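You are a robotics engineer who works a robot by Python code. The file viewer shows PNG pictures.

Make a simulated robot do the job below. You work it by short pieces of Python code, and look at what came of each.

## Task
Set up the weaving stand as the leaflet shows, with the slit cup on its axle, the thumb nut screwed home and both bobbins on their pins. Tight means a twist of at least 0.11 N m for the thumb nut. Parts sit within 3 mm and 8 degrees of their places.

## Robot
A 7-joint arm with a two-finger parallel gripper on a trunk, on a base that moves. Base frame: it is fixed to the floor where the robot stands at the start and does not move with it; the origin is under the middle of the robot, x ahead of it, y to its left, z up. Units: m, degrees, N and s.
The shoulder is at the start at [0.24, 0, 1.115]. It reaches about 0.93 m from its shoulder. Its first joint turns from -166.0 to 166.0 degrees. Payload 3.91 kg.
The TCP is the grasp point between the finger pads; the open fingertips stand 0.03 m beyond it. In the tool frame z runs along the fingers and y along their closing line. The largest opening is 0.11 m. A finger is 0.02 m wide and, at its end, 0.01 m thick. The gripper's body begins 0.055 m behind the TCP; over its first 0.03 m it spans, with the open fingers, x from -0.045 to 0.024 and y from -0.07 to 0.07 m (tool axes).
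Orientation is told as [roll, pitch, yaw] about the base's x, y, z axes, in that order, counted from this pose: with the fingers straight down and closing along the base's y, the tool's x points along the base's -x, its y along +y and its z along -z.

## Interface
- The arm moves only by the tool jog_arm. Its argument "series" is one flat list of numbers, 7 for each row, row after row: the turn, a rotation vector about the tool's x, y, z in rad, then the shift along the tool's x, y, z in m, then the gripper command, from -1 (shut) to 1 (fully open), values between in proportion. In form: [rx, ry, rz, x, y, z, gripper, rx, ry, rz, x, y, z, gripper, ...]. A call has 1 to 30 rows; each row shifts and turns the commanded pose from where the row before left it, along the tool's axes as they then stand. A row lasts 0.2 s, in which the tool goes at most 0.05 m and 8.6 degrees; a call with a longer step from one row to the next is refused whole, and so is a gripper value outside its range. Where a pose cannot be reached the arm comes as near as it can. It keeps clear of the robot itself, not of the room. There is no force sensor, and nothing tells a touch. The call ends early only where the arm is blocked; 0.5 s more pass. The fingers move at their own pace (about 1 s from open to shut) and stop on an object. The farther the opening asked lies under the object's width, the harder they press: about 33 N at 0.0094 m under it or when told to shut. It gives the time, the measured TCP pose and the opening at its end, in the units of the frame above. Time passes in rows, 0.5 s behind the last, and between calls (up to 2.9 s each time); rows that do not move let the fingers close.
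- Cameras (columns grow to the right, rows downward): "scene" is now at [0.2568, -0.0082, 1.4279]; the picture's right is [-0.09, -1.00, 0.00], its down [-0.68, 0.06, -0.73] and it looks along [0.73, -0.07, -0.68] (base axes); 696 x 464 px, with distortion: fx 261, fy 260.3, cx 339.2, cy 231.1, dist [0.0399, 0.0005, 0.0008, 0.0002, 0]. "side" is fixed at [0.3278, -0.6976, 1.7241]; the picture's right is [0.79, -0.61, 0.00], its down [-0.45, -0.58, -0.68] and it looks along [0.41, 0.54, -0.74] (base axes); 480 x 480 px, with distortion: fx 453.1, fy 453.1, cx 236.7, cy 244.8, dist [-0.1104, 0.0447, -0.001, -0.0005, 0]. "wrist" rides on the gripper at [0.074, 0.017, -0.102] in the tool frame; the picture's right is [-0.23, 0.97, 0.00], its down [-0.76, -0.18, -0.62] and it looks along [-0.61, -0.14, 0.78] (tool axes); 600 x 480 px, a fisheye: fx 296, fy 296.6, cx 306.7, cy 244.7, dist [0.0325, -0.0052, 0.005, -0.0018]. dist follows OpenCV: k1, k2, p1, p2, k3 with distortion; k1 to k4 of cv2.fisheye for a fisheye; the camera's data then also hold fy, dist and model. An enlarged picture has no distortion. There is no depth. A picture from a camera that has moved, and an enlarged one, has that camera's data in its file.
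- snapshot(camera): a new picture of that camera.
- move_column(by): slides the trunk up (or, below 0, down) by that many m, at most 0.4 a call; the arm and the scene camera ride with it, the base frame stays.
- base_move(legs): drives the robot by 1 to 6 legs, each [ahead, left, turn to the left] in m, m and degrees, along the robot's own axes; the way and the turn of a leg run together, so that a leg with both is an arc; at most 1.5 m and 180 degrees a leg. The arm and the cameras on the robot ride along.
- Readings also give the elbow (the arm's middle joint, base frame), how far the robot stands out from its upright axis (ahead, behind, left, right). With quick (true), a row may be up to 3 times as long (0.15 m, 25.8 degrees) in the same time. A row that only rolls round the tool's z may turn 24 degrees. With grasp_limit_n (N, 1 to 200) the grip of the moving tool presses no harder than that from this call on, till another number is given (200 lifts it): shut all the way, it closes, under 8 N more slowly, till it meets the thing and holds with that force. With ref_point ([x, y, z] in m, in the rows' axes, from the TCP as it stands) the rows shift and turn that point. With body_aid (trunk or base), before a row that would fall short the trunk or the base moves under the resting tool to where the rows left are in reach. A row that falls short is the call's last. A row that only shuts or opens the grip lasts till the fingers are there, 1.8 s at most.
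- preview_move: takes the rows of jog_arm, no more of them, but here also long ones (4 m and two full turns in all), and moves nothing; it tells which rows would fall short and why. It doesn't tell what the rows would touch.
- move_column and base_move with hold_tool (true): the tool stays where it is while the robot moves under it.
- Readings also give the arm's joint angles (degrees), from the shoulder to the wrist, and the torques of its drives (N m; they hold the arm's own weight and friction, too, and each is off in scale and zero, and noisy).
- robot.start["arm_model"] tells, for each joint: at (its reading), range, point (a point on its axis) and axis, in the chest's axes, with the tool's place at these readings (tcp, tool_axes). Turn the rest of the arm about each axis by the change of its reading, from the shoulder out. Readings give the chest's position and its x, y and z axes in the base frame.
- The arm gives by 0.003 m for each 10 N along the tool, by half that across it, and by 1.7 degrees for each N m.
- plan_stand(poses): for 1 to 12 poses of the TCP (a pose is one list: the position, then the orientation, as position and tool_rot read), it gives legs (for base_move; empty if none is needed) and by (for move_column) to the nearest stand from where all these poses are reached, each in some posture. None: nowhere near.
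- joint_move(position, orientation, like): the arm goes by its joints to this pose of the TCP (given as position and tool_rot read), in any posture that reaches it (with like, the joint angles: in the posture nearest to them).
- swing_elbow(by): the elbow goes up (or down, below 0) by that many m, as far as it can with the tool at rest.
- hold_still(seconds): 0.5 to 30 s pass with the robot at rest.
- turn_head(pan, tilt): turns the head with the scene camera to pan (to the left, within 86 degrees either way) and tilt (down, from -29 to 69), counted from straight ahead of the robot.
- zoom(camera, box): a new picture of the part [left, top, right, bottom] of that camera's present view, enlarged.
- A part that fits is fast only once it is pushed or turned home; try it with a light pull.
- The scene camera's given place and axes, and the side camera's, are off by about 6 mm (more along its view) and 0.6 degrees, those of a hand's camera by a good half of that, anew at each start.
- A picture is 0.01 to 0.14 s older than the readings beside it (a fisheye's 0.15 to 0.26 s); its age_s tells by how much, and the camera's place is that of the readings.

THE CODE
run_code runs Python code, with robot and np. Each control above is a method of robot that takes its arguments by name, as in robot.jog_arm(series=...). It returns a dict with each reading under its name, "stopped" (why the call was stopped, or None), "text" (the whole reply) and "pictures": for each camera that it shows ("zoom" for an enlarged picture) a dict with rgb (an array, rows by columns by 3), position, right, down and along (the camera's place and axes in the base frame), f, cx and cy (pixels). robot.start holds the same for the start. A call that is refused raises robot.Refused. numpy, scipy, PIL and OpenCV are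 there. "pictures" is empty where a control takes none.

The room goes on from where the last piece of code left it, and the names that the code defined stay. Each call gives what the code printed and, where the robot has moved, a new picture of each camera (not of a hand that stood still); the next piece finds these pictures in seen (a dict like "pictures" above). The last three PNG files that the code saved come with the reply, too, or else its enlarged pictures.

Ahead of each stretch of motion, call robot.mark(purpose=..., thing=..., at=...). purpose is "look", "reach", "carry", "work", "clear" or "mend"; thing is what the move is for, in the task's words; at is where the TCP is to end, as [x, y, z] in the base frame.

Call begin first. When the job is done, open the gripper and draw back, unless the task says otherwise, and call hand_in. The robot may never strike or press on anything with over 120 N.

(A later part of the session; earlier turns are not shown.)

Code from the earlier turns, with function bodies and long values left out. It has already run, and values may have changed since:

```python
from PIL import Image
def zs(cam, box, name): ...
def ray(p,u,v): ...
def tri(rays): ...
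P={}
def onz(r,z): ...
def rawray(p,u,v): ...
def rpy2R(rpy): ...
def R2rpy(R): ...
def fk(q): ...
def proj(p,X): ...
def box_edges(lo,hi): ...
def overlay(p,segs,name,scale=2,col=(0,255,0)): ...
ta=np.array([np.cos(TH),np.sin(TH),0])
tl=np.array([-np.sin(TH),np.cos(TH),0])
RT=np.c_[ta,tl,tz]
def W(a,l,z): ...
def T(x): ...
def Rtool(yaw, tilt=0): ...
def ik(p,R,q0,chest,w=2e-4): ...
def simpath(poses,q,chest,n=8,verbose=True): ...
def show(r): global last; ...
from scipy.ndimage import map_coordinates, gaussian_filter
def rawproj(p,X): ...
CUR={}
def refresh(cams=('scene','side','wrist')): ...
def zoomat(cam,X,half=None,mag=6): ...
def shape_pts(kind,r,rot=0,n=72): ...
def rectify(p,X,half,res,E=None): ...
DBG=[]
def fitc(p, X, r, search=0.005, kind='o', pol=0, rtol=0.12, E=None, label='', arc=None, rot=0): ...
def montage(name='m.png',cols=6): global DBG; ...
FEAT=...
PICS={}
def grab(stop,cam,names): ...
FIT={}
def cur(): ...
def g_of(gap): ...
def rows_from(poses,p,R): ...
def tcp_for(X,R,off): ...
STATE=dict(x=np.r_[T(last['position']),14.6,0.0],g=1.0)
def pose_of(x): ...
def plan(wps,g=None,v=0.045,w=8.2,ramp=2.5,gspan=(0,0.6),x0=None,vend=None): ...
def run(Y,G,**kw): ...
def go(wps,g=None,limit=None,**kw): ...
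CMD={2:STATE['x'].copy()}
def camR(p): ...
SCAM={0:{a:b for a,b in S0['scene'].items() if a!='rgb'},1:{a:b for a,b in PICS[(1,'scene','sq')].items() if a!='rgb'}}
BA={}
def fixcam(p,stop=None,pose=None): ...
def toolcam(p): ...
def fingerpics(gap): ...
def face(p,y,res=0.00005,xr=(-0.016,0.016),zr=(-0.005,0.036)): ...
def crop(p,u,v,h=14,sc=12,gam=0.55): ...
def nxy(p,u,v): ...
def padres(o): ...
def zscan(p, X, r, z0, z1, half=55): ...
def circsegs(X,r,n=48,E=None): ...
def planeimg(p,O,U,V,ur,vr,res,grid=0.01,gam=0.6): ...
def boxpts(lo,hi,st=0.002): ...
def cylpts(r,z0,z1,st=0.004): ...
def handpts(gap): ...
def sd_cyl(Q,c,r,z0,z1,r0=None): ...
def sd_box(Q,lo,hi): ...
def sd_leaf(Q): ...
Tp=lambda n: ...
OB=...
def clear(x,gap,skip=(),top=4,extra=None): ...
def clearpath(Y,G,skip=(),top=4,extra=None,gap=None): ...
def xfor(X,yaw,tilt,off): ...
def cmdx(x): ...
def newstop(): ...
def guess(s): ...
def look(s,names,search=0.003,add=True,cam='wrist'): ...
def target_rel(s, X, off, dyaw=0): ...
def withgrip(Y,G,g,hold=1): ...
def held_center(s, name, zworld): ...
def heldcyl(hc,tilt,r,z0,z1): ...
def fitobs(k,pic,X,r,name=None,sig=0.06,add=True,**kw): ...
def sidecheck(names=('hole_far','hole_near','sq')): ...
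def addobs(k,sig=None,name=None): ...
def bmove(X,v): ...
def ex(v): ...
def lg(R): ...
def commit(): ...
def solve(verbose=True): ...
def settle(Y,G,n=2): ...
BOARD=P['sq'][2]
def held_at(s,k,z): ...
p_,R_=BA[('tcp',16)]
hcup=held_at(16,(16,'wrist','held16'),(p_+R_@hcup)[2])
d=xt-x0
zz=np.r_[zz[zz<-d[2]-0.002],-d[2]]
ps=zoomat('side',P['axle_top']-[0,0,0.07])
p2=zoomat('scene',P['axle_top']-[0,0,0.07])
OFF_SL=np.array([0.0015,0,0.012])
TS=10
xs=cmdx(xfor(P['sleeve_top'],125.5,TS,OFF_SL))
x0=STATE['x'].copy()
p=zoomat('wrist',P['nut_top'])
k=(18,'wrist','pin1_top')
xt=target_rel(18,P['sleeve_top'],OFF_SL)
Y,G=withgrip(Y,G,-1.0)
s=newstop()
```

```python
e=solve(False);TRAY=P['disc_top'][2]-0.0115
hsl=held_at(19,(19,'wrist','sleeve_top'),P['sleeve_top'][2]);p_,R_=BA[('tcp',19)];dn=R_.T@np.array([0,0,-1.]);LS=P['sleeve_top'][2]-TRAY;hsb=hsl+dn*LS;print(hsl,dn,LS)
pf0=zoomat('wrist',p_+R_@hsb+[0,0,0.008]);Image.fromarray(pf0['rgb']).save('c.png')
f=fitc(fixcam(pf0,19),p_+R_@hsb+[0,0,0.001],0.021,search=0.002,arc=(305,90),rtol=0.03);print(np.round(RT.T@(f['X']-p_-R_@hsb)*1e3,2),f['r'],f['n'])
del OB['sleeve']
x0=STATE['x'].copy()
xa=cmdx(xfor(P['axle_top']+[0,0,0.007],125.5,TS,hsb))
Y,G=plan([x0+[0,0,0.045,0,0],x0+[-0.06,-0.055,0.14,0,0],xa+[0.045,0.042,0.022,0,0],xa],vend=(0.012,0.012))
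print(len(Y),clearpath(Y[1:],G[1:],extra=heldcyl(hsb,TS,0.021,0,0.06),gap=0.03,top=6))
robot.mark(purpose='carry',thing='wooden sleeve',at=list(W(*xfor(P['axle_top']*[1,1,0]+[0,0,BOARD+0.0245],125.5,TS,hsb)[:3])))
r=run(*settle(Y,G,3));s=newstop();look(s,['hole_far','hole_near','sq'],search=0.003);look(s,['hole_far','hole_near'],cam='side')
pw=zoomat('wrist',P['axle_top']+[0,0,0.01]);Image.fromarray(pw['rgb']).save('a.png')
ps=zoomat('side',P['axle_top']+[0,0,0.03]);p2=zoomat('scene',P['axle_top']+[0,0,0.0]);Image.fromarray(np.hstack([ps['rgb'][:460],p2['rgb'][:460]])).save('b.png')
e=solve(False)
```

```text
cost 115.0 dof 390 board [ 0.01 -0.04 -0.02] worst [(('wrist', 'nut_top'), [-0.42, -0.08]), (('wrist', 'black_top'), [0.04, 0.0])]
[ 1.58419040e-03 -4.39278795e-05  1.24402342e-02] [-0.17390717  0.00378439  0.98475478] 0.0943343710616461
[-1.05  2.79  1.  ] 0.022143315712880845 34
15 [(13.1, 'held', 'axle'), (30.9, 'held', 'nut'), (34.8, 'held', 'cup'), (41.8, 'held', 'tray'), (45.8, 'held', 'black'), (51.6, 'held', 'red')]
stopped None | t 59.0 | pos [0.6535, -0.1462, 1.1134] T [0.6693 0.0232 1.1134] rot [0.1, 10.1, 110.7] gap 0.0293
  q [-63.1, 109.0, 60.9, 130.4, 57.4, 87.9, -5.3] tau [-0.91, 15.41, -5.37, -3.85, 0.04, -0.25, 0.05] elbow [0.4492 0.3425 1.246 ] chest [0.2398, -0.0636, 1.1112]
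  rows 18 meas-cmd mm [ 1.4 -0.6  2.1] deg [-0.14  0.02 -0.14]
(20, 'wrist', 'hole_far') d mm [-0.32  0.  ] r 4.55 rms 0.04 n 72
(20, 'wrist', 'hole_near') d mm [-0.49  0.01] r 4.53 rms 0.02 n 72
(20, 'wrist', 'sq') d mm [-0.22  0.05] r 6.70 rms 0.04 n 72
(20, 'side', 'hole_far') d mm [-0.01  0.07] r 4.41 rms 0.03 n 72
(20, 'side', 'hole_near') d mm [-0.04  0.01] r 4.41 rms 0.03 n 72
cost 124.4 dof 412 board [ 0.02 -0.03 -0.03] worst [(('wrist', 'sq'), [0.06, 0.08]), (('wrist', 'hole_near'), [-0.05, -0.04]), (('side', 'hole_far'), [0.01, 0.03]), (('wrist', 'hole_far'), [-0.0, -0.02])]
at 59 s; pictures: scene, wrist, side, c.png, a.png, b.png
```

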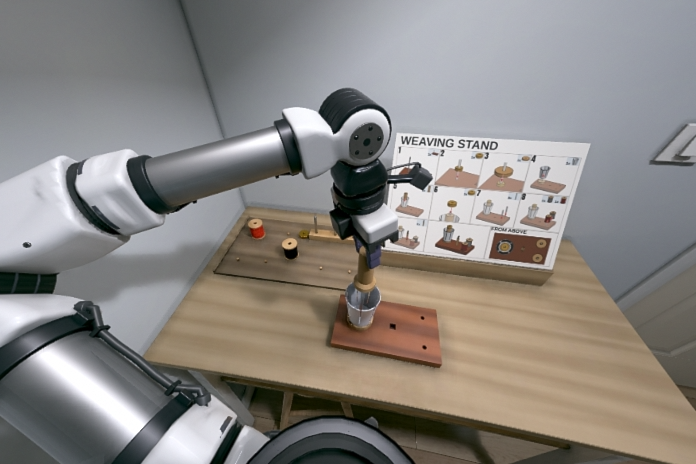

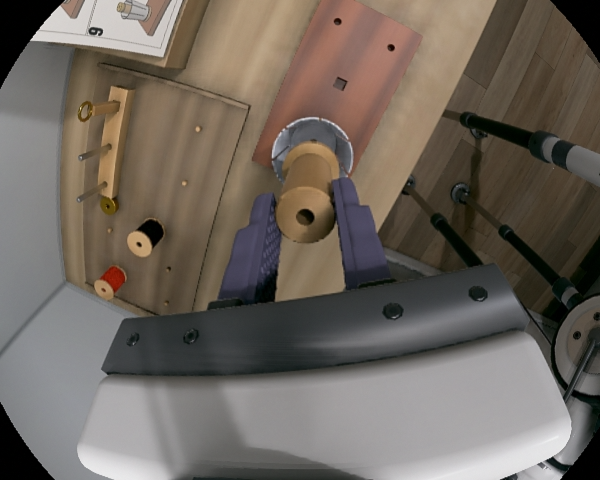

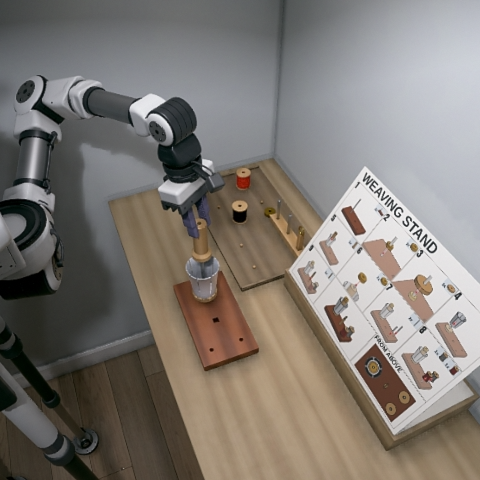

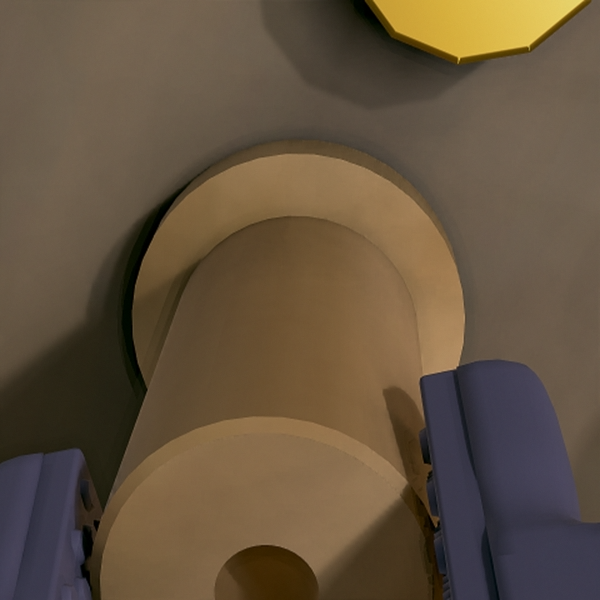

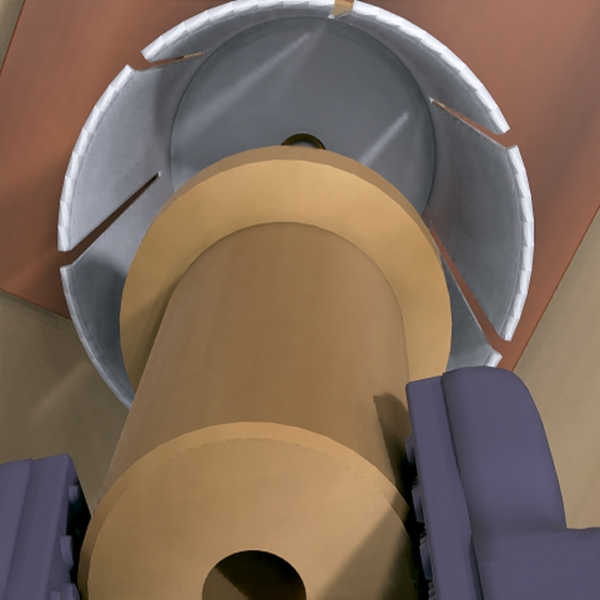

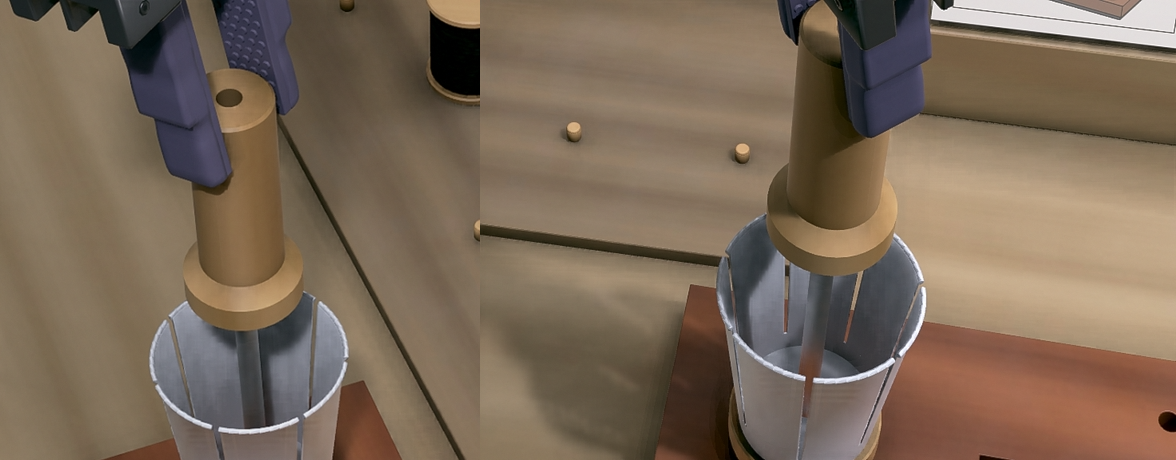

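```python
def scenereg(s,names=('hole_far','hole_near','sq')):
    SCAM[s]={a:b for a,b in CUR['scene'].items() if a!='rgb'}
    b1=BA[('scene',1)];R1=camR(SCAM[1]);Rs_=camR(SCAM[s]);pose=(SCAM[s]['position']+Rs_@R1.T@(b1[0]-SCAM[1]['position']),Rs_@R1.T@b1[1])
    for n in names:
        k=(s,'scene',n);PICS[k]=p=zoomat('scene',P[n]);kind,r,pol=FEAT[n]
        FIT[k]=f=fitc(fixcam(p,pose=pose),P[n],r,search=0.004,kind=kind,pol=pol,label='%d %s %s'%k,rtol=0.05,rot=np.radians(-1.1));addobs(k)
        print(k,np.round(RT.T@(f['X']-P[n])*1e3,2)[:2],'r %.2f n %d'%(f['r']*1e3,f['n']))
def fitobs(k,pic,X,r,name=None,sig=0.06,add=True,**kw):
    PICS[k]=pic;q=fixcam(pic,k[0] if (k[1],k[0]) in BA else 1)
    FIT[k]=f=fitc(q,X,r,label='%d %s %s'%k,**dict(dict(rtol=0.04,search=0.002),**kw))
    print(k,'d mm',np.round(RT.T@(f['X']-X)*1e3,2)[:2],'r %.2f rms %.2f n %d'%(f['r']*1e3,f['rms'],f['n']))
    if add: addobs(k,sig,name)
    return f
DBG.clear();scenereg(20,('hole_far','hole_near','sq','black_top','red_top'));e=solve(False)
p_,R_=BA[('tcp',20)];P['fl20']=p_+R_@hsb+[0,0,0.0095];P['top20']=p_+R_@hsl
for cam,pic,a0 in(('wrist',pw,305),('side',ps,252),('scene',p2,180)):
    print(cam,zscan(fixcam(pic,20),P['fl20'],0.021,P['fl20'][2]-0.013,P['fl20'][2]+0.004),P['fl20'][2])
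    fitobs((20,cam,'fl20'),pic,P['fl20'],0.021,sig=0.12,arc=(a0,115),search=0.0015,rtol=0.02)
fitobs((20,'wrist','top20'),zoomat('wrist',P['top20']),P['top20'],0.0044,pol=1);fitobs((20,'side','top20'),ps,P['top20'],0.0044,pol=1)
e=solve(False);montage()
print('flange-axle',np.round(RT.T@(P['fl20']-P['axle_top'])*1e3,2),'top-axle',np.round(RT.T@(P['top20']-P['axle_top'])*1e3,2))
p_,R_=BA[('tcp',20)];print('by grip: bottom',np.round(RT.T@(p_+R_@hsb-P['axle_top'])*1e3,2),'top',np.round(RT.T@(p_+R_@hsl-P['axle_top'])*1e3,2))
```

```text
(20, 'scene', 'hole_far') [0.01 0.11] r 4.36 n 72
(20, 'scene', 'hole_near') [0.02 0.08] r 4.39 n 72
(20, 'scene', 'sq') [-0.02  0.05] r 6.45 n 72
(20, 'scene', 'black_top') [-0.02  0.05] r 20.97 n 72
(20, 'scene', 'red_top') [0.09 0.06] r 21.00 n 72
cost 124.7 dof 422 board [ 0.02 -0.03 -0.02] worst [(('wrist', 'sq'), [0.07, 0.08]), (('wrist', 'hole_near'), [-0.05, -0.04]), (('side', 'hole_far'), [0.01, 0.03]), (('scene', 'red_top'), [-0.02, 0.03])]
wrist [(1.0181, 1.3), (1.0076, 1.2), (1.0079, 1.2), (1.0085, 1.0)] 1.0158651671961412
(20, 'wrist', 'fl20') d mm [-0.3   0.51] r 21.23 rms 0.05 n 42
side [(1.0192, 3.7), (1.0091, 2.7), (1.0032, 0.2), (1.0038, 0.1)] 1.0158651671961412
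(20, 'side', 'fl20') d mm [0.86 2.78] r 21.03 rms 0.06 n 38
scene [(1.0189, 3.3), (1.0085, 1.3), (1.0087, 1.3), (1.0083, 1.3)] 1.0158651671961412
(20, 'scene', 'fl20') d mm [2.15 0.29] r 21.06 rms 0.05 n 45
(20, 'wrist', 'top20') d mm [-0.02  0.06] r 4.38 rms 0.01 n 72
(20, 'side', 'top20') d mm [0.3  0.48] r 4.32 rms 0.03 n 72
cost 127.4 dof 432 board [ 0.03 -0.02 -0.03] worst [(('wrist', 'fl20'), [-0.07, 0.14]), (('scene', 'fl20'), [0.11, -0.02]), (('side', 'fl20'), [-0.01, 0.1]), (('wrist', 'sq'), [0.08, 0.05])]
flange-axle [ 0.51 -0.71 19.5 ] top-axle [  0.88  -0.41 101.69]
by grip: bottom [ 0.57 -0.64  7.14] top [  0.86  -0.36 101.47]
at 59 s; pictures: m.png
```

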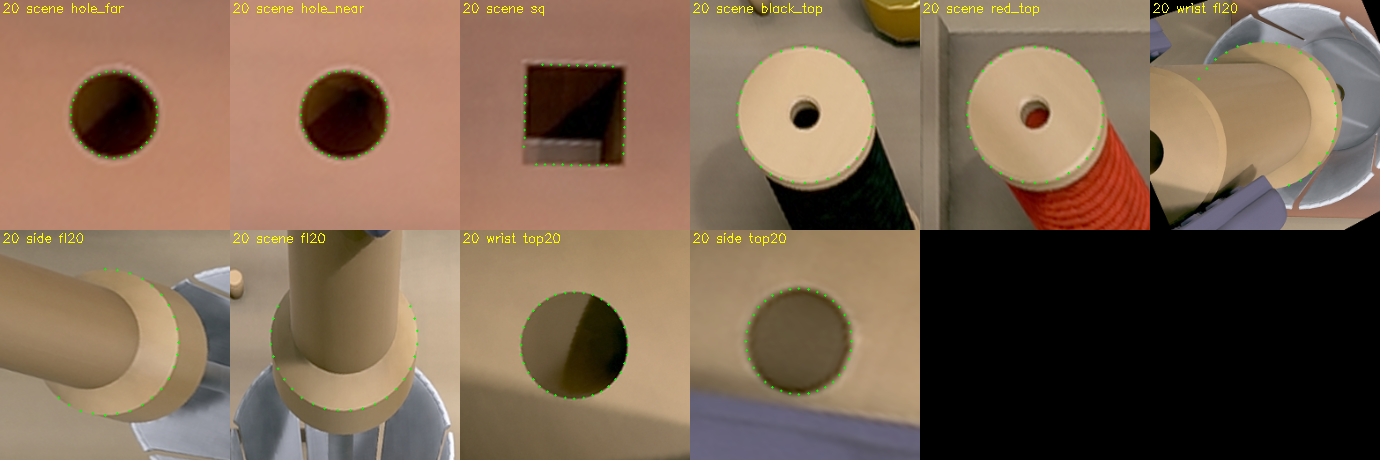

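```python
hsl=R_.T@(P['top20']-p_);hfl=R_.T@(P['fl20']-p_)
x0=STATE['x'].copy();d=np.array([-0.0005,0.00072])
Y=np.array([x0+[d[0]*a,d[1]*a,-z,0,0] for a,z in((0.7,0.002),(1,0.0045),(1,0.0075),(1,0.011),(1,0.015))]);G=np.full(len(Y),-1.)
r=run(*settle(Y,G,2));s=newstop();look(s,['hole_far','hole_near','sq'],search=0.003);e=solve(False)
p_,R_=BA[('tcp',s)];print('top',np.round(RT.T@(p_+R_@hsl-P['axle_top'])*1e3,2),'flange',np.round(RT.T@(p_+R_@hfl-P['axle_top'])*1e3,2))
pw=zoomat('wrist',p_+R_@hfl);ps=zoomat('side',P['axle_top']+[0,0,0.03])
fitobs((s,'wrist','fl'),pw,p_+R_@hfl,0.021,add=False,arc=(305,115),search=0.0015,rtol=0.02);fitobs((s,'side','fl'),ps,p_+R_@hfl,0.021,add=False,arc=(252,115),search=0.0015,rtol=0.02)
fitobs((s,'wrist','top'),zoomat('wrist',p_+R_@hsl),p_+R_@hsl,0.0044,pol=1,add=False);DBG.clear()
Image.fromarray(ps['rgb']).save('a.png')
```

```text
stopped None | t 60.5 | pos [0.6524, -0.1455, 1.0974] T [0.668  0.0236 1.0974] rot [0.1, 10.1, 110.8] gap 0.0293
  q [-63.5, 108.1, 62.6, 132.0, 59.1, 86.7, -5.5] tau [-0.42, 15.32, -6.05, -3.6, -0.11, -0.08, -0.01] elbow [0.4463 0.3483 1.238 ] chest [0.2398, -0.0636, 1.1112]
  rows 7 meas-cmd mm [ 0.7 -0.9  1.1] deg [-0.14  0.02 -0.04]
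(21, 'wrist', 'hole_far') d mm [-0.02 -0.93] r 4.53 rms 0.04 n 72
(21, 'wrist', 'hole_near') d mm [ 0.01 -1.05] r 4.51 rms 0.03 n 72
(21, 'wrist', 'sq') d mm [-0.07 -1.02] r 6.69 rms 0.04 n 72
cost 131.7 dof 450 board [ 0.02 -0.02 -0.02] worst [(('wrist', 'hole_near'), [-0.01, 0.03]), (('wrist', 'hole_far'), [0.01, -0.03]), (('wrist', 'sq'), [-0.01, 0.01])]
top [-0.15  1.09 86.84] flange [-0.55  0.74  4.65]
(21, 'wrist', 'fl') d mm [ 0.02 -0.11] r 20.98 rms 0.03 n 41
(21, 'side', 'fl') d mm [ 0.17 -0.02] r 20.97 rms 0.05 n 38
(21, 'wrist', 'top') d mm [-0.01 -0.04] r 4.37 rms 0.02 n 72
at 61 s; pictures: scene, wrist, side, a.png
```

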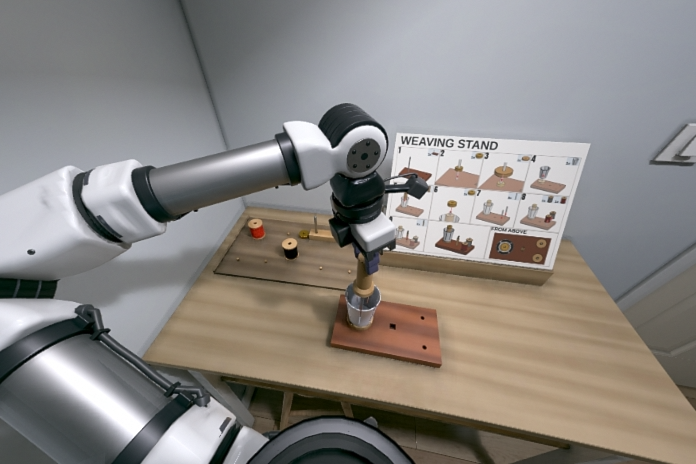

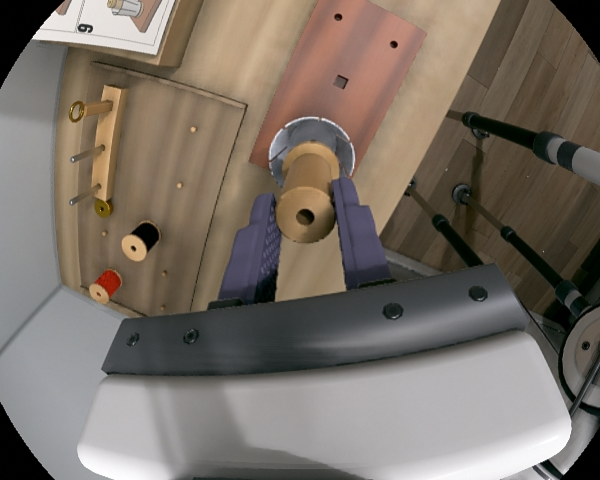

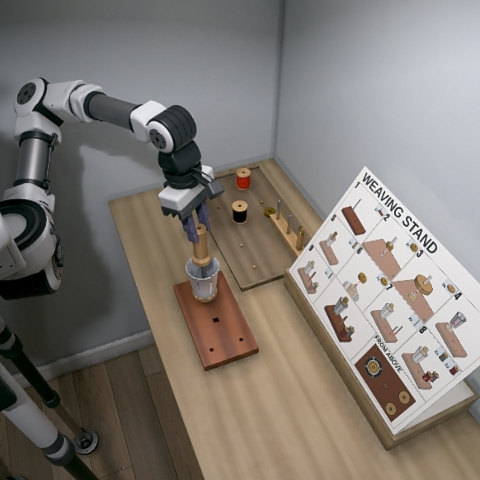

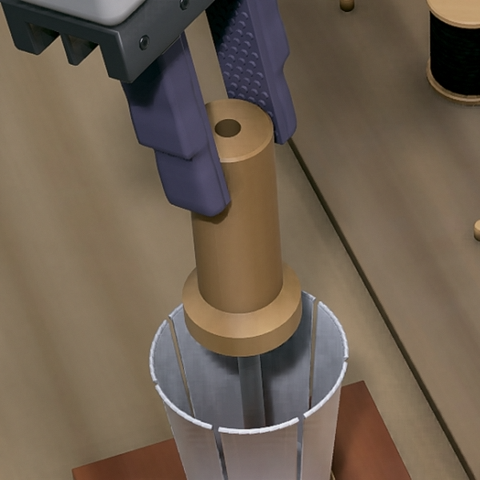

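```python
BOARD=P['sq'][2];x0=STATE['x'].copy()
dz=(BOARD+0.0245+LS+0.0004)-(p_+R_@hsl)[2];print(dz)
zz=np.array([0.005,0.013,0.025,0.04,0.056,0.072,0.085,0.094,0.099]);zz=np.r_[zz[zz<-dz-0.0015],-dz]
Y=np.array([x0+[0.0003*min(1,z/0.013),-0.0007*min(1,z/0.013),-z,0,0] for z in zz]);G=np.full(len(Y),-1.)
r=run(*settle(Y,G,2));s=newstop();look(s,['hole_far','hole_near','sq'],search=0.003,add=False);sc=sidecheck();DBG.clear()
pw=zoomat('wrist',P['axle_top']);Image.fromarray(pw['rgb']).save('a.png')
ps=zoomat('side',P['axle_top']-[0,0,0.03]);p2=zoomat('scene',P['axle_top']-[0,0,0.05]);Image.fromarray(np.hstack([ps['rgb'][:460],p2['rgb'][:460]])).save('b.png')
```

```text
-0.10094507746317571
stopped None | t 63.0 | pos [0.6541, -0.1471, 0.9994] T [0.6701 0.0225 0.9994] rot [0.0, 10.1, 110.7] gap 0.0293
  q [-63.1, 103.3, 77.4, 139.4, 73.4, 77.9, -8.3] tau [-0.85, 14.79, -3.77, -1.89, -0.06, -0.05, 0.03] elbow [0.4529 0.3548 1.2018] chest [0.2395, -0.0635, 1.1114]
  rows 12 meas-cmd mm [ 2.4 -1.4  4.1] deg [-0.08 -0.06 -0.12]
out of view hole_far
(22, 'wrist', 'hole_near') d mm [ 0.81 -0.61] r 4.52 rms 0.03 n 72
(22, 'wrist', 'sq') d mm [ 0.91 -0.47] r 6.72 rms 0.04 n 71
hole_far [-0.    0.03] r 4.41 rms 0.02 rot -1.1
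hole_near [-0.02 -0.01] r 4.41 rms 0.03 rot -1.1
sq [ 0.09 -0.13] r 6.47 rms 0.03 rot -1.2
at 63 s; pictures: scene, wrist, side, a.png, b.png
```

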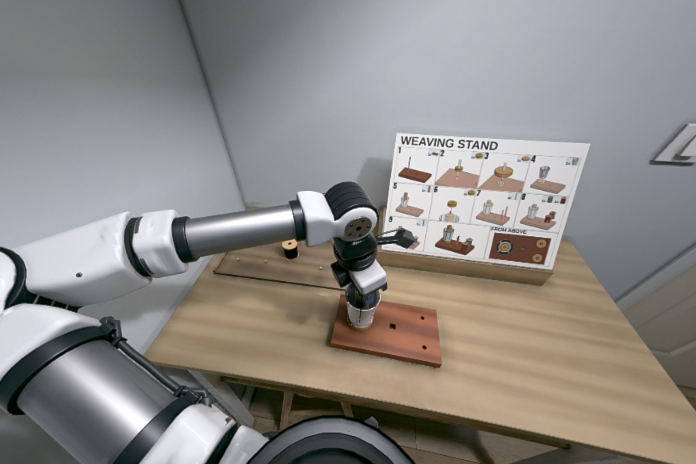

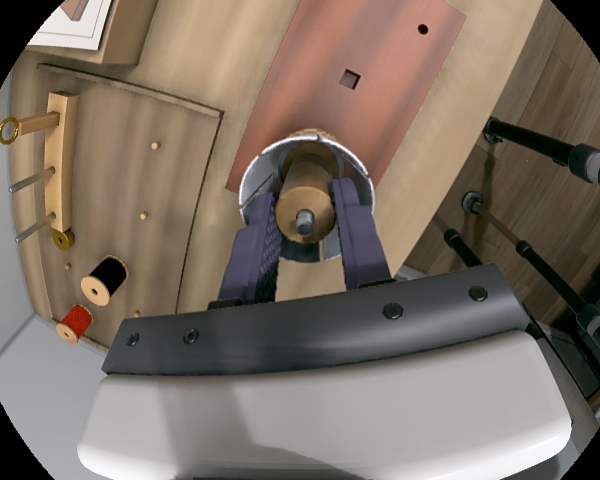

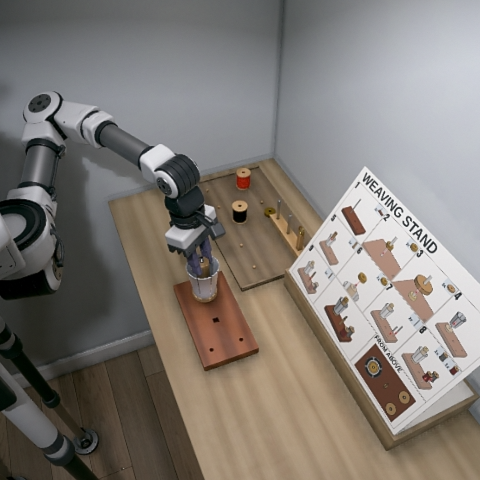

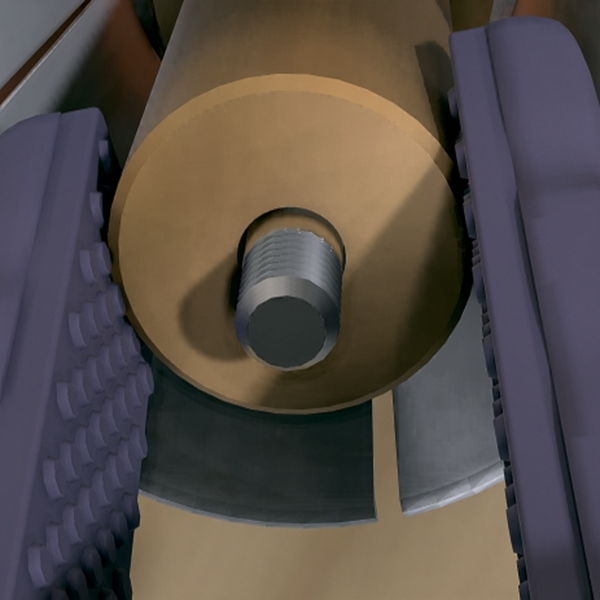

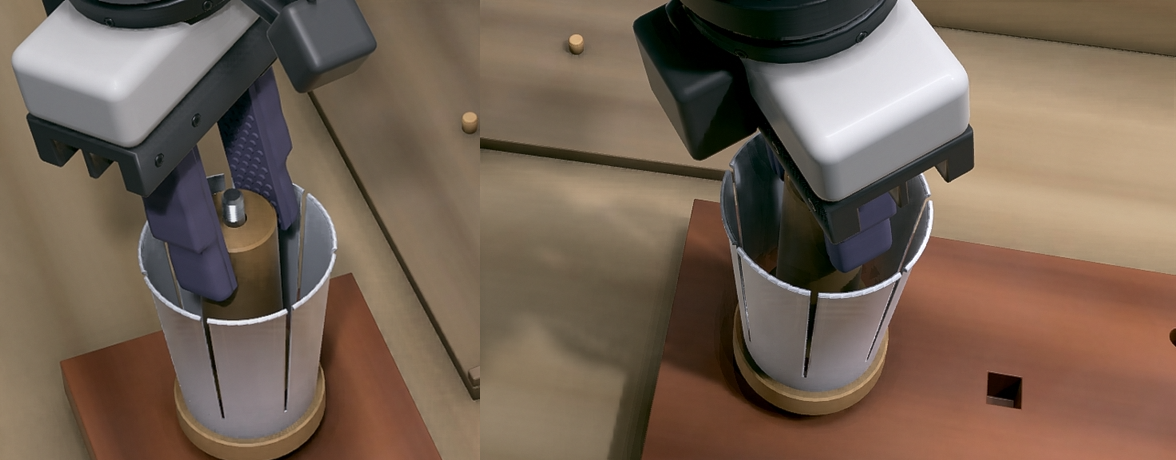

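```python
def polyrot(p,X,r,n=12):
    im=gaussian_filter(p['rgb'].astype(float).sum(2),1.0);t=np.radians(np.arange(0,360,1.));rr=np.linspace(r-0.0012,r+0.0009,60);E=[]
    for a in t:
        Q=X+np.outer(rr,np.cos(a)*ta+np.sin(a)*tl);u=proj(p,Q);v=map_coordinates(im,[u[:,1],u[:,0]],order=1);E.append(rr[np.abs(np.gradient(v)).argmax()])
    E=np.array(E);c=(E*np.exp(1j*n*t)).mean();return (np.degrees(np.angle(c))/n+180/n)%(360/n),E.mean(),abs(c)
print(polyrot(fixcam(PICS[(18,'wrist','nut_top')],18),P['nut_top'],0.0152),polyrot(fixcam(PICS[(19,'wrist','nut_top')],19),P['nut_top'],0.0152))
OB['sleeve2']=lambda Q:sd_cyl(Q,Tp('axle_top'),0.015,BOARD,0.987)
Xn=P['nut_top']*[1,1,0]+[0,0,TRAY+0.0035];OFF_N=np.array([0,0,0.03])
xn=cmdx(xfor(Xn,274,0,OFF_N));x0=STATE['x'].copy();print(clear(xfor(Xn,274,0,OFF_N),0.042,top=6))
Y,G=plan([x0+[0,0,0.03,0,0],x0+[0.025,0.018,0.062,22,-2],xn+[-0.045,-0.02,0.115,-32,1],xn+[0,0,0.06,0,0],xn+[0,0,0.025,0,0]],g_of(0.043),gspan=(0.2,0.6),vend=(0.01,0.014))
print(len(Y),clearpath(Y[1:],G[1:],top=6))
ch=np.array(last['chest position']);q=np.array(last['joint angles']);q=simpath([(str(i),)+pose_of(y) for i,y in enumerate(Y[4::5])],q,ch,n=3)
```

```text
(np.float64(2.514770207504462), np.float64(0.015000169491525423), np.float64(0.00010783822647426278)) (np.float64(2.4511549192126463), np.float64(0.015013319209039548), np.float64(0.0001078339663075646))
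[(3.5, 'fingers', 'tray'), (5.0, 'fingers', 'nut'), (8.4, 'fingers', 'holder'), (9.9, 'body', 'pin1'), (27.5, 'fingers', 'black'), (28.6, 'fingers', 'pin1')]
23 [(8.9, 'fingers', 'axle'), (12.5, 'fingers', 'holder'), (13.6, 'fingers', 'nut'), (20.1, 'fingers', 'sleeve2'), (21.1, 'fingers', 'pin1'), (26.8, 'fingers', 'black')]
0 [-63. 112.  73. 131.  66.  81. -28.] err 0.0000 elbow [0.4464 0.3395 1.2563] max l 0.353
1 [-58. 116.  86. 113.  68.  81. -53.] err 0.0000 elbow [0.4733 0.3217 1.2717] max l 0.334
2 [-47. 113.  99.  89.  68.  81. -78.] err 0.0000 elbow [0.5317 0.3025 1.2466] max l 0.317
3 [ -38.  107.  108.   72.   68.   79. -108.] err 0.0000 elbow [0.5825 0.2793 1.2067] max l 0.296
at 63 s; pictures: none, as the robot has not moved
```

```python
xn=cmdx(xfor(Xn,272.5,0,OFF_N))
robot.mark(purpose='clear',thing='wooden sleeve',at=list(W(*(x0[:3]+[0.0,0.0,0.06]))))
r=run((x0+[0,0,0.002,0,0])[None],[g_of(0.035)]);x0=STATE['x'].copy()
Y,G=plan([x0+[0,0,0.035,0,0],x0+[0.025,0.018,0.066,22,-2],xn+[-0.045,-0.02,0.115,-32,1],xn+[0,0,0.06,0,0],xn+[0,0,0.025,0,0]],g_of(0.043),gspan=(0.2,0.6),vend=(0.01,0.014))
print(len(Y),clearpath(Y[1:],G[1:],top=6))
robot.mark(purpose='reach',thing='thumb nut',at=list(W(*xn[:3])))
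r=run(*settle(Y,G,3));s=newstop()
look(s,['nut_top','black_top','red_top'],search=0.002);montage()
Image.fromarray(PICS[(s,'wrist','nut_top')]['rgb']).save('a.png')
ps=zoomat('side',P['axle_top']-[0,0,0.055]);p2=zoomat('scene',P['axle_top']-[0,0,0.05]);Image.fromarray(np.hstack([ps['rgb'][:460],p2['rgb'][:460]])).save('b.png')
```

```text
stopped None | t 64.0 | pos [0.6539, -0.1472, 0.999] T [0.6699 0.0224 0.999 ] rot [0.0, 10.1, 110.6] gap 0.0375
  q [-63.1, 103.3, 77.4, 139.5, 73.4, 77.9, -8.3] tau [-0.72, 15.16, -5.81, -1.96, -0.03, -0.19, 0.05] elbow [0.4529 0.3548 1.2018] chest [0.2398, -0.0636, 1.1112]
  rows 1 meas-cmd mm [ 2.3 -1.5  1.7] deg [-0.08 -0.06 -0.22]
23 [(12.1, 'fingers', 'holder'), (13.6, 'fingers', 'nut'), (17.8, 'fingers', 'axle'), (20.4, 'fingers', 'pin1'), (24.4, 'fingers', 'sleeve2'), (26.8, 'fingers', 'black')]
stopped None | t 69.3 | pos [0.9621, -0.0221, 0.9066] T [0.9366 0.2211 0.9066] rot [0.3, 0.0, -102.1] gap 0.0428
  q [-39.3, 99.0, 102.4, 72.8, 77.7, 80.8, -109.6] tau [-0.64, 28.44, -6.68, -1.35, -0.08, 0.0, -0.01] elbow [0.5837 0.2913 1.1564] chest [0.2398, -0.0636, 1.1109]
  rows 26 meas-cmd mm [ 1.5 -0.3  0.8] deg [ 0.01 -0.3   0.05]
(23, 'wrist', 'nut_top') d mm [-0.06 -0.12] r 14.99 rms 0.06 n 55
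(23, 'wrist', 'black_top') d mm [-0.74 -0.21] r 20.36 rms 0.06 n 69
out of view red_top
at 69 s; pictures: scene, wrist, side, m.png, a.png, b.png
```

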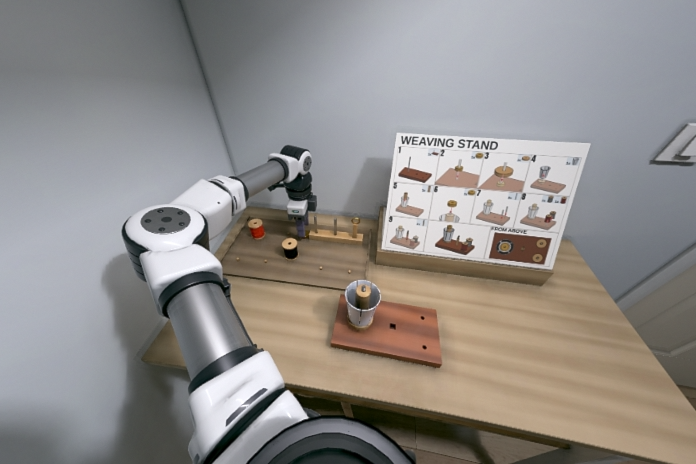

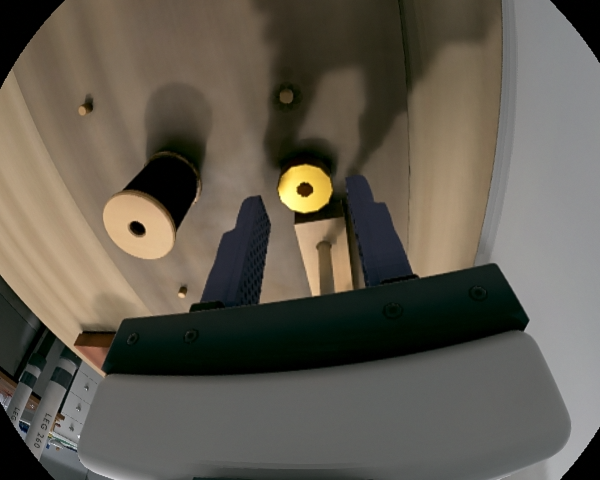

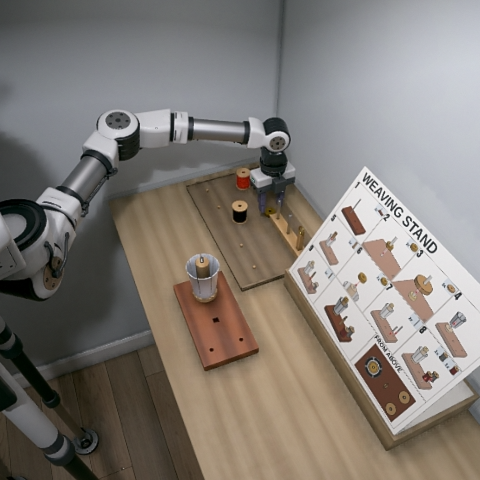

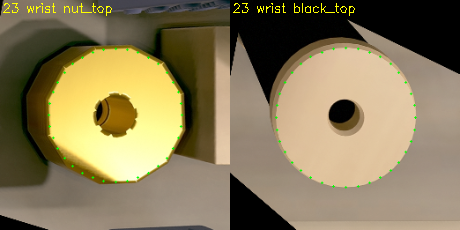

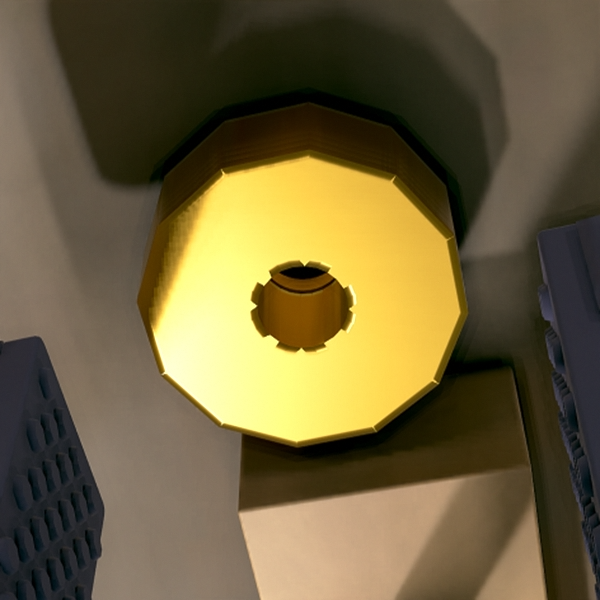

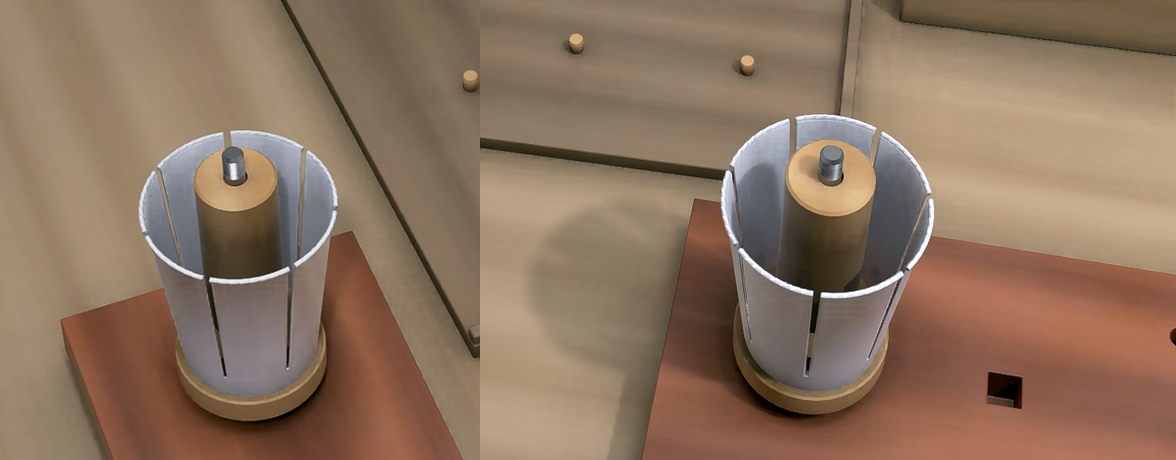

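```python
scenereg(23);look(23,['hole_far','hole_near'],cam='side');e=solve(False)
A=P['axle_top']*[1,1,0]
P['sl_on']=A+[0,0,0.986];P['cup_on']=A+[0,0,0.9695];P['disc_on']=A+[0,0,BOARD+0.0215]
for cam,pic,a0 in(('side',ps,252),('scene',p2,180)):
    fitobs((23,cam,'sl_on'),pic,P['sl_on'],0.0137,sig=0.15,search=0.002,rtol=0.02,arc=(a0,120))
    fitobs((23,cam,'cup_on'),pic,P['cup_on'],0.036,sig=0.3,search=0.002,rtol=0.02)
    fitobs((23,cam,'axle_top'),pic,P['axle_top'],0.003,sig=0.15,search=0.0008,rtol=0.02)
    print(cam,'disc edges',zscan(fixcam(pic,23),P['disc_on'],0.029,BOARD+0.005,BOARD+0.028),'cup foot',zscan(fixcam(pic,23),P['disc_on'],0.0255,BOARD+0.018,BOARD+0.03),BOARD)
e=solve(False);montage(cols=6)
for n in('sl_on','cup_on'): print(n,np.round(RT.T@(P[n]-P['axle_top'])*1e3,2),'above board',round((P[n][2]-P['sq'][2])*1e3,1))
print(T(P['axle_top']),T(P['nut_top']),P['sq'][2])
```

```text
(23, 'scene', 'hole_far') [-0.07  0.06] r 4.36 n 72
(23, 'scene', 'hole_near') [-0.05  0.07] r 4.39 n 72
(23, 'scene', 'sq') [-0.11  0.04] r 6.45 n 72
(23, 'side', 'hole_far') d mm [-0.    0.04] r 4.41 rms 0.02 n 72
(23, 'side', 'hole_near') d mm [-0.02 -0.01] r 4.41 rms 0.02 n 72
cost 134.6 dof 476 board [ 0.02 -0.02 -0.02] worst [(('wrist', 'nut_top'), [-0.19, 0.07]), (('wrist', 'black_top'), [0.03, -0.02]), (('side', 'hole_far'), [0.01, 0.02]), (('side', 'hole_near'), [0.01, -0.02])]
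(23, 'side', 'sl_on') d mm [-0.13 -1.34] r 14.95 rms 0.03 n 45
(23, 'side', 'cup_on') d mm [0.5  0.18] r 36.04 rms 0.09 n 68
(23, 'side', 'axle_top') d mm [-0.06 -0.09] r 2.97 rms 0.07 n 56
side disc edges [(0.8766, 3.3), (0.8872, 2.6), (0.8869, 2.5), (0.8891, 1.3)] cup foot [(0.884, 1.4), (0.8874, 0.7), (0.8896, 0.3), (0.8894, 0.3)] 0.8657120742193317
(23, 'scene', 'sl_on') d mm [-0.54 -0.36] r 14.96 rms 0.03 n 43
(23, 'scene', 'cup_on') d mm [ 1.91 -0.11] r 35.19 rms 0.14 n 61
(23, 'scene', 'axle_top') d mm [0.06 0.03] r 3.03 rms 0.05 n 65
scene disc edges [(0.888, 2.2), (0.8776, 2.2), (0.8907, 1.1), (0.8909, 1.1)] cup foot [(0.8893, 0.6), (0.8888, 0.6), (0.8885, 0.6), (0.8895, 0.6)] 0.8657120742193317
cost 136.6 dof 488 board [ 0.01 -0.03 -0.02] worst [(('side', 'cup_on'), [0.25, -0.39]), (('scene', 'cup_on'), [0.12, 0.39]), (('wrist', 'nut_top'), [-0.19, 0.07]), (('side', 'axle_top'), [0.02, -0.04])]
sl_on [  0.15  -0.4  -14.13] above board 119.2
cup_on [  0.67  -0.29 -28.43] above board 104.9
[0.6706 0.0203 0.999 ] [0.9361 0.2211 0.8634] 0.8657038087968191
at 69 s; pictures: m.png
```

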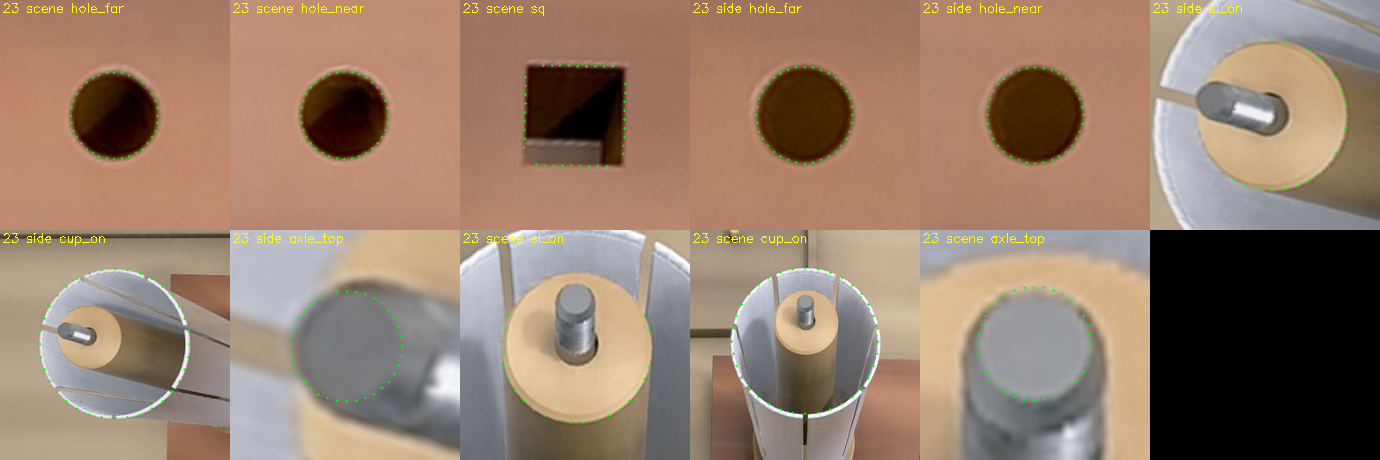

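```python
k=(23,'wrist','nut_top');f=fitobs(k,PICS[k],P['nut_top'],0.0148,sig=0.1,pol=-1,search=0.001,rtol=0.02);e=solve(False)
TRAY=P['disc_top'][2]-0.0115
Xn=onz(ray(fixcam(PICS[k],23),*FIT[k]['uv']),P['nut_top'][2]);print(np.round(RT.T@(Xn-P['nut_top'])*1e3,2),zscan(fixcam(PICS[k],23),Xn,0.0157,0.844,0.866,half=40),TRAY,P['nut_top'][2])
xt=target_rel(23,Xn*[1,1,0]+[0,0,TRAY+0.0035],OFF_N);print(np.round(xt-CMD[23],4))
Y,G=plan([xt],v=0.011);Y,G=withgrip(Y,G,-1.0,hold=2)
r=run(Y,G,grasp_limit_n=20);s=newstop()
look(s,['black_top'],search=0.002);e=solve(False)
k=(s,'wrist','nutheld');f=fitobs(k,zoomat('wrist',P['nut_top']),P['nut_top'],0.0148,pol=-1,add=False,rtol=0.02)
hn=held_at(s,k,P['nut_top'][2]);print(hn);montage();Image.fromarray(PICS[k]['rgb']).save('a.png')
```

```text
(23, 'wrist', 'nut_top') d mm [0.27 0.06] r 14.93 rms 0.06 n 50
cost 137.3 dof 488 board [ 0.01 -0.03 -0.02] worst [(('side', 'cup_on'), [0.25, -0.39]), (('scene', 'cup_on'), [0.12, 0.39]), (('wrist', 'black_top'), [0.05, -0.03]), (('wrist', 'nut_top'), [-0.05, 0.02])]
[0.05 0.01 0.  ] [(0.8652, 7.3), (0.8638, 2.4), (0.864, 2.4), (0.8525, 1.4)] 0.8484379226707419 0.8633307452089862
[-0.0005 -0.     -0.0243  0.      0.    ]
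stopped None | t 71.8 | pos [0.9606, -0.0223, 0.883] T [0.9352 0.2206 0.883 ] rot [-0.2, -0.1, -102.0] gap 0.0306
  q [-38.9, 97.1, 103.7, 72.2, 78.7, 79.4, -109.4] tau [-1.01, 27.22, -6.04, -1.78, 0.02, 0.0, 0.03] elbow [0.5861 0.292  1.1482] chest [0.2396, -0.0637, 1.111]
  rows 8 meas-cmd mm [ 0.5 -0.9  1.5] deg [-0.11  0.2   0.15]
(24, 'wrist', 'black_top') d mm [-2.15 -2.32] r 20.79 rms 0.08 n 72
cost 145.7 dof 502 board [ 0.01 -0.03 -0.02] worst [(('wrist', 'black_top'), [0.02, -0.07])]
(24, 'wrist', 'nutheld') d mm [-0.47  0.59] r 14.89 rms 0.10 n 48
[4.70274315e-05 4.59457734e-05 1.79211410e-02]
at 72 s; pictures: scene, wrist, side, m.png, a.png
```

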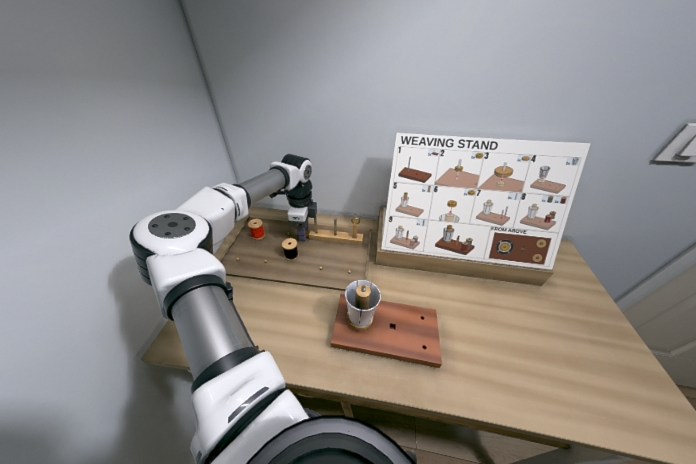

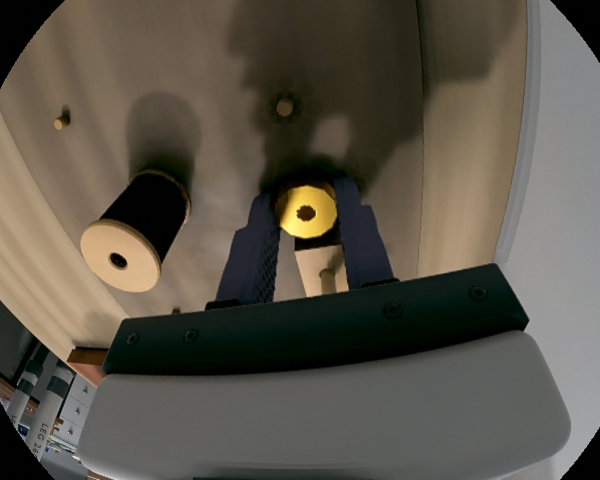

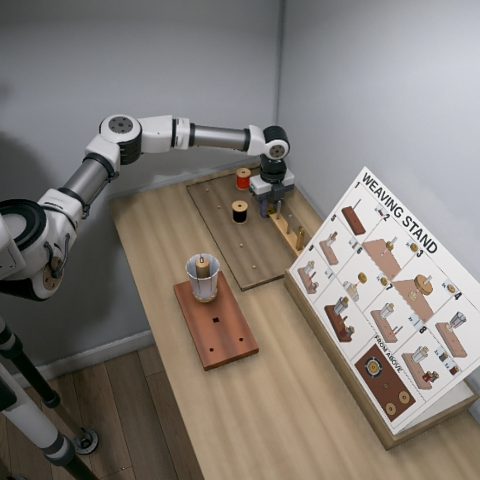

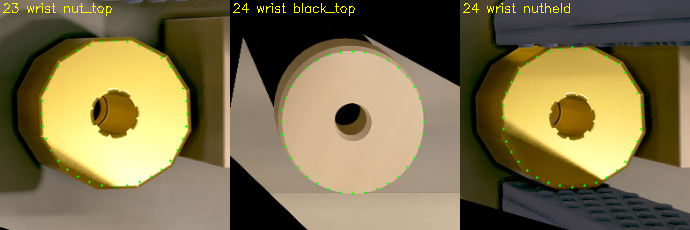

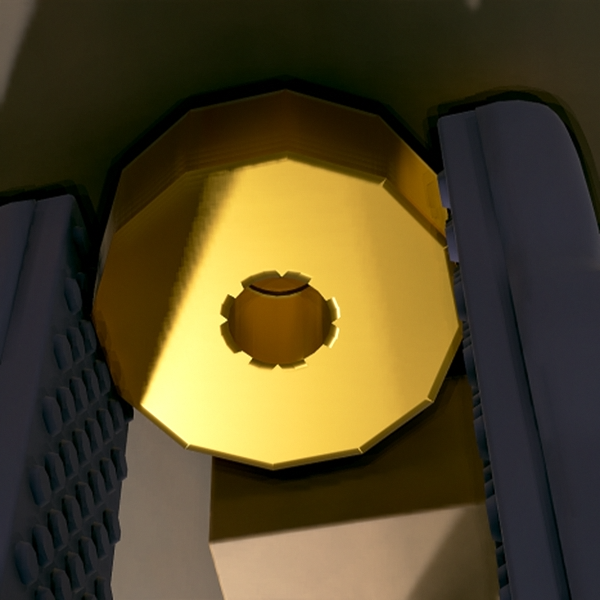

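```python
del OB['nut']
x0=STATE['x'].copy()
xa=cmdx(xfor(P['axle_top']+[0,0,0.021],262.5,0,hn))
Y,G=plan([x0+[0,0,0.035,0,0],x0+[-0.05,-0.02,0.125,-2,0],xa+[0.04,0.03,0.022,1,0],xa],vend=(0.012,0.012))
print(len(Y),clearpath(Y[1:],G[1:],extra=heldcyl(hn,0,0.016,-0.015,0),gap=0.031,top=6))
ch=np.array(last['chest position']);q=np.array(last['joint angles']);q=simpath([(str(i),)+pose_of(y) for i,y in enumerate(Y[[len(Y)//2,-1]])],q,ch,n=4)
robot.mark(purpose='carry',thing='thumb nut',at=list(W(*xa[:3])-[0,0,0.008]))
r=run(*settle(Y,G,3));s=newstop();look(s,['hole_far','hole_near'],cam='side')
pw=zoomat('wrist',P['axle_top']+[0,0,0.0],mag=4);Image.fromarray(pw['rgb']).save('a.png')
ps=zoomat('side',P['axle_top']+[0,0,0.0]);p2=zoomat('scene',P['axle_top']+[0,0,0.0]);Image.fromarray(np.hstack([ps['rgb'][:460],p2['rgb'][:460]])).save('b.png')
lf=zs('scene',[418,222,488,268],'c.png')
```

```text
14 [(11.2, 'held', 'axle'), (13.0, 'fingers', 'axle'), (17.3, 'held', 'sleeve2'), (20.0, 'held', 'pin1'), (20.2, 'fingers', 'sleeve2'), (20.8, 'fingers', 'pin1')]
0 [ -57.  115.   83.  113.   65.   86. -127.] err 0.0000 elbow [0.4809 0.3212 1.2658] max l 0.322
1 [ -59.  118.   76.  133.   61.   80. -143.] err 0.0000 elbow [0.4664 0.3169 1.2849] max l 0.322
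stopped None | t 75.3 | pos [0.6532, -0.1494, 1.0377] T [0.6698 0.0201 1.0377] rot [0.0, 0.0, -112.2] gap 0.0306
  q [-56.8, 109.9, 74.0, 133.5, 64.9, 87.3, -146.7] tau [-0.67, 15.43, -5.62, -3.27, -0.03, 0.03, 0.04] elbow [0.4834 0.3329 1.2452] chest [0.2417, -0.0638, 1.1127]
  rows 17 meas-cmd mm [ 0.2 -0.6  0.5] deg [ 0.    0.   -0.05]
(25, 'side', 'hole_far') d mm [0.   0.03] r 4.41 rms 0.02 n 72
(25, 'side', 'hole_near') d mm [-0.01 -0.01] r 4.41 rms 0.03 n 72
at 75 s; pictures: scene, wrist, side, a.png, b.png, c.png
```

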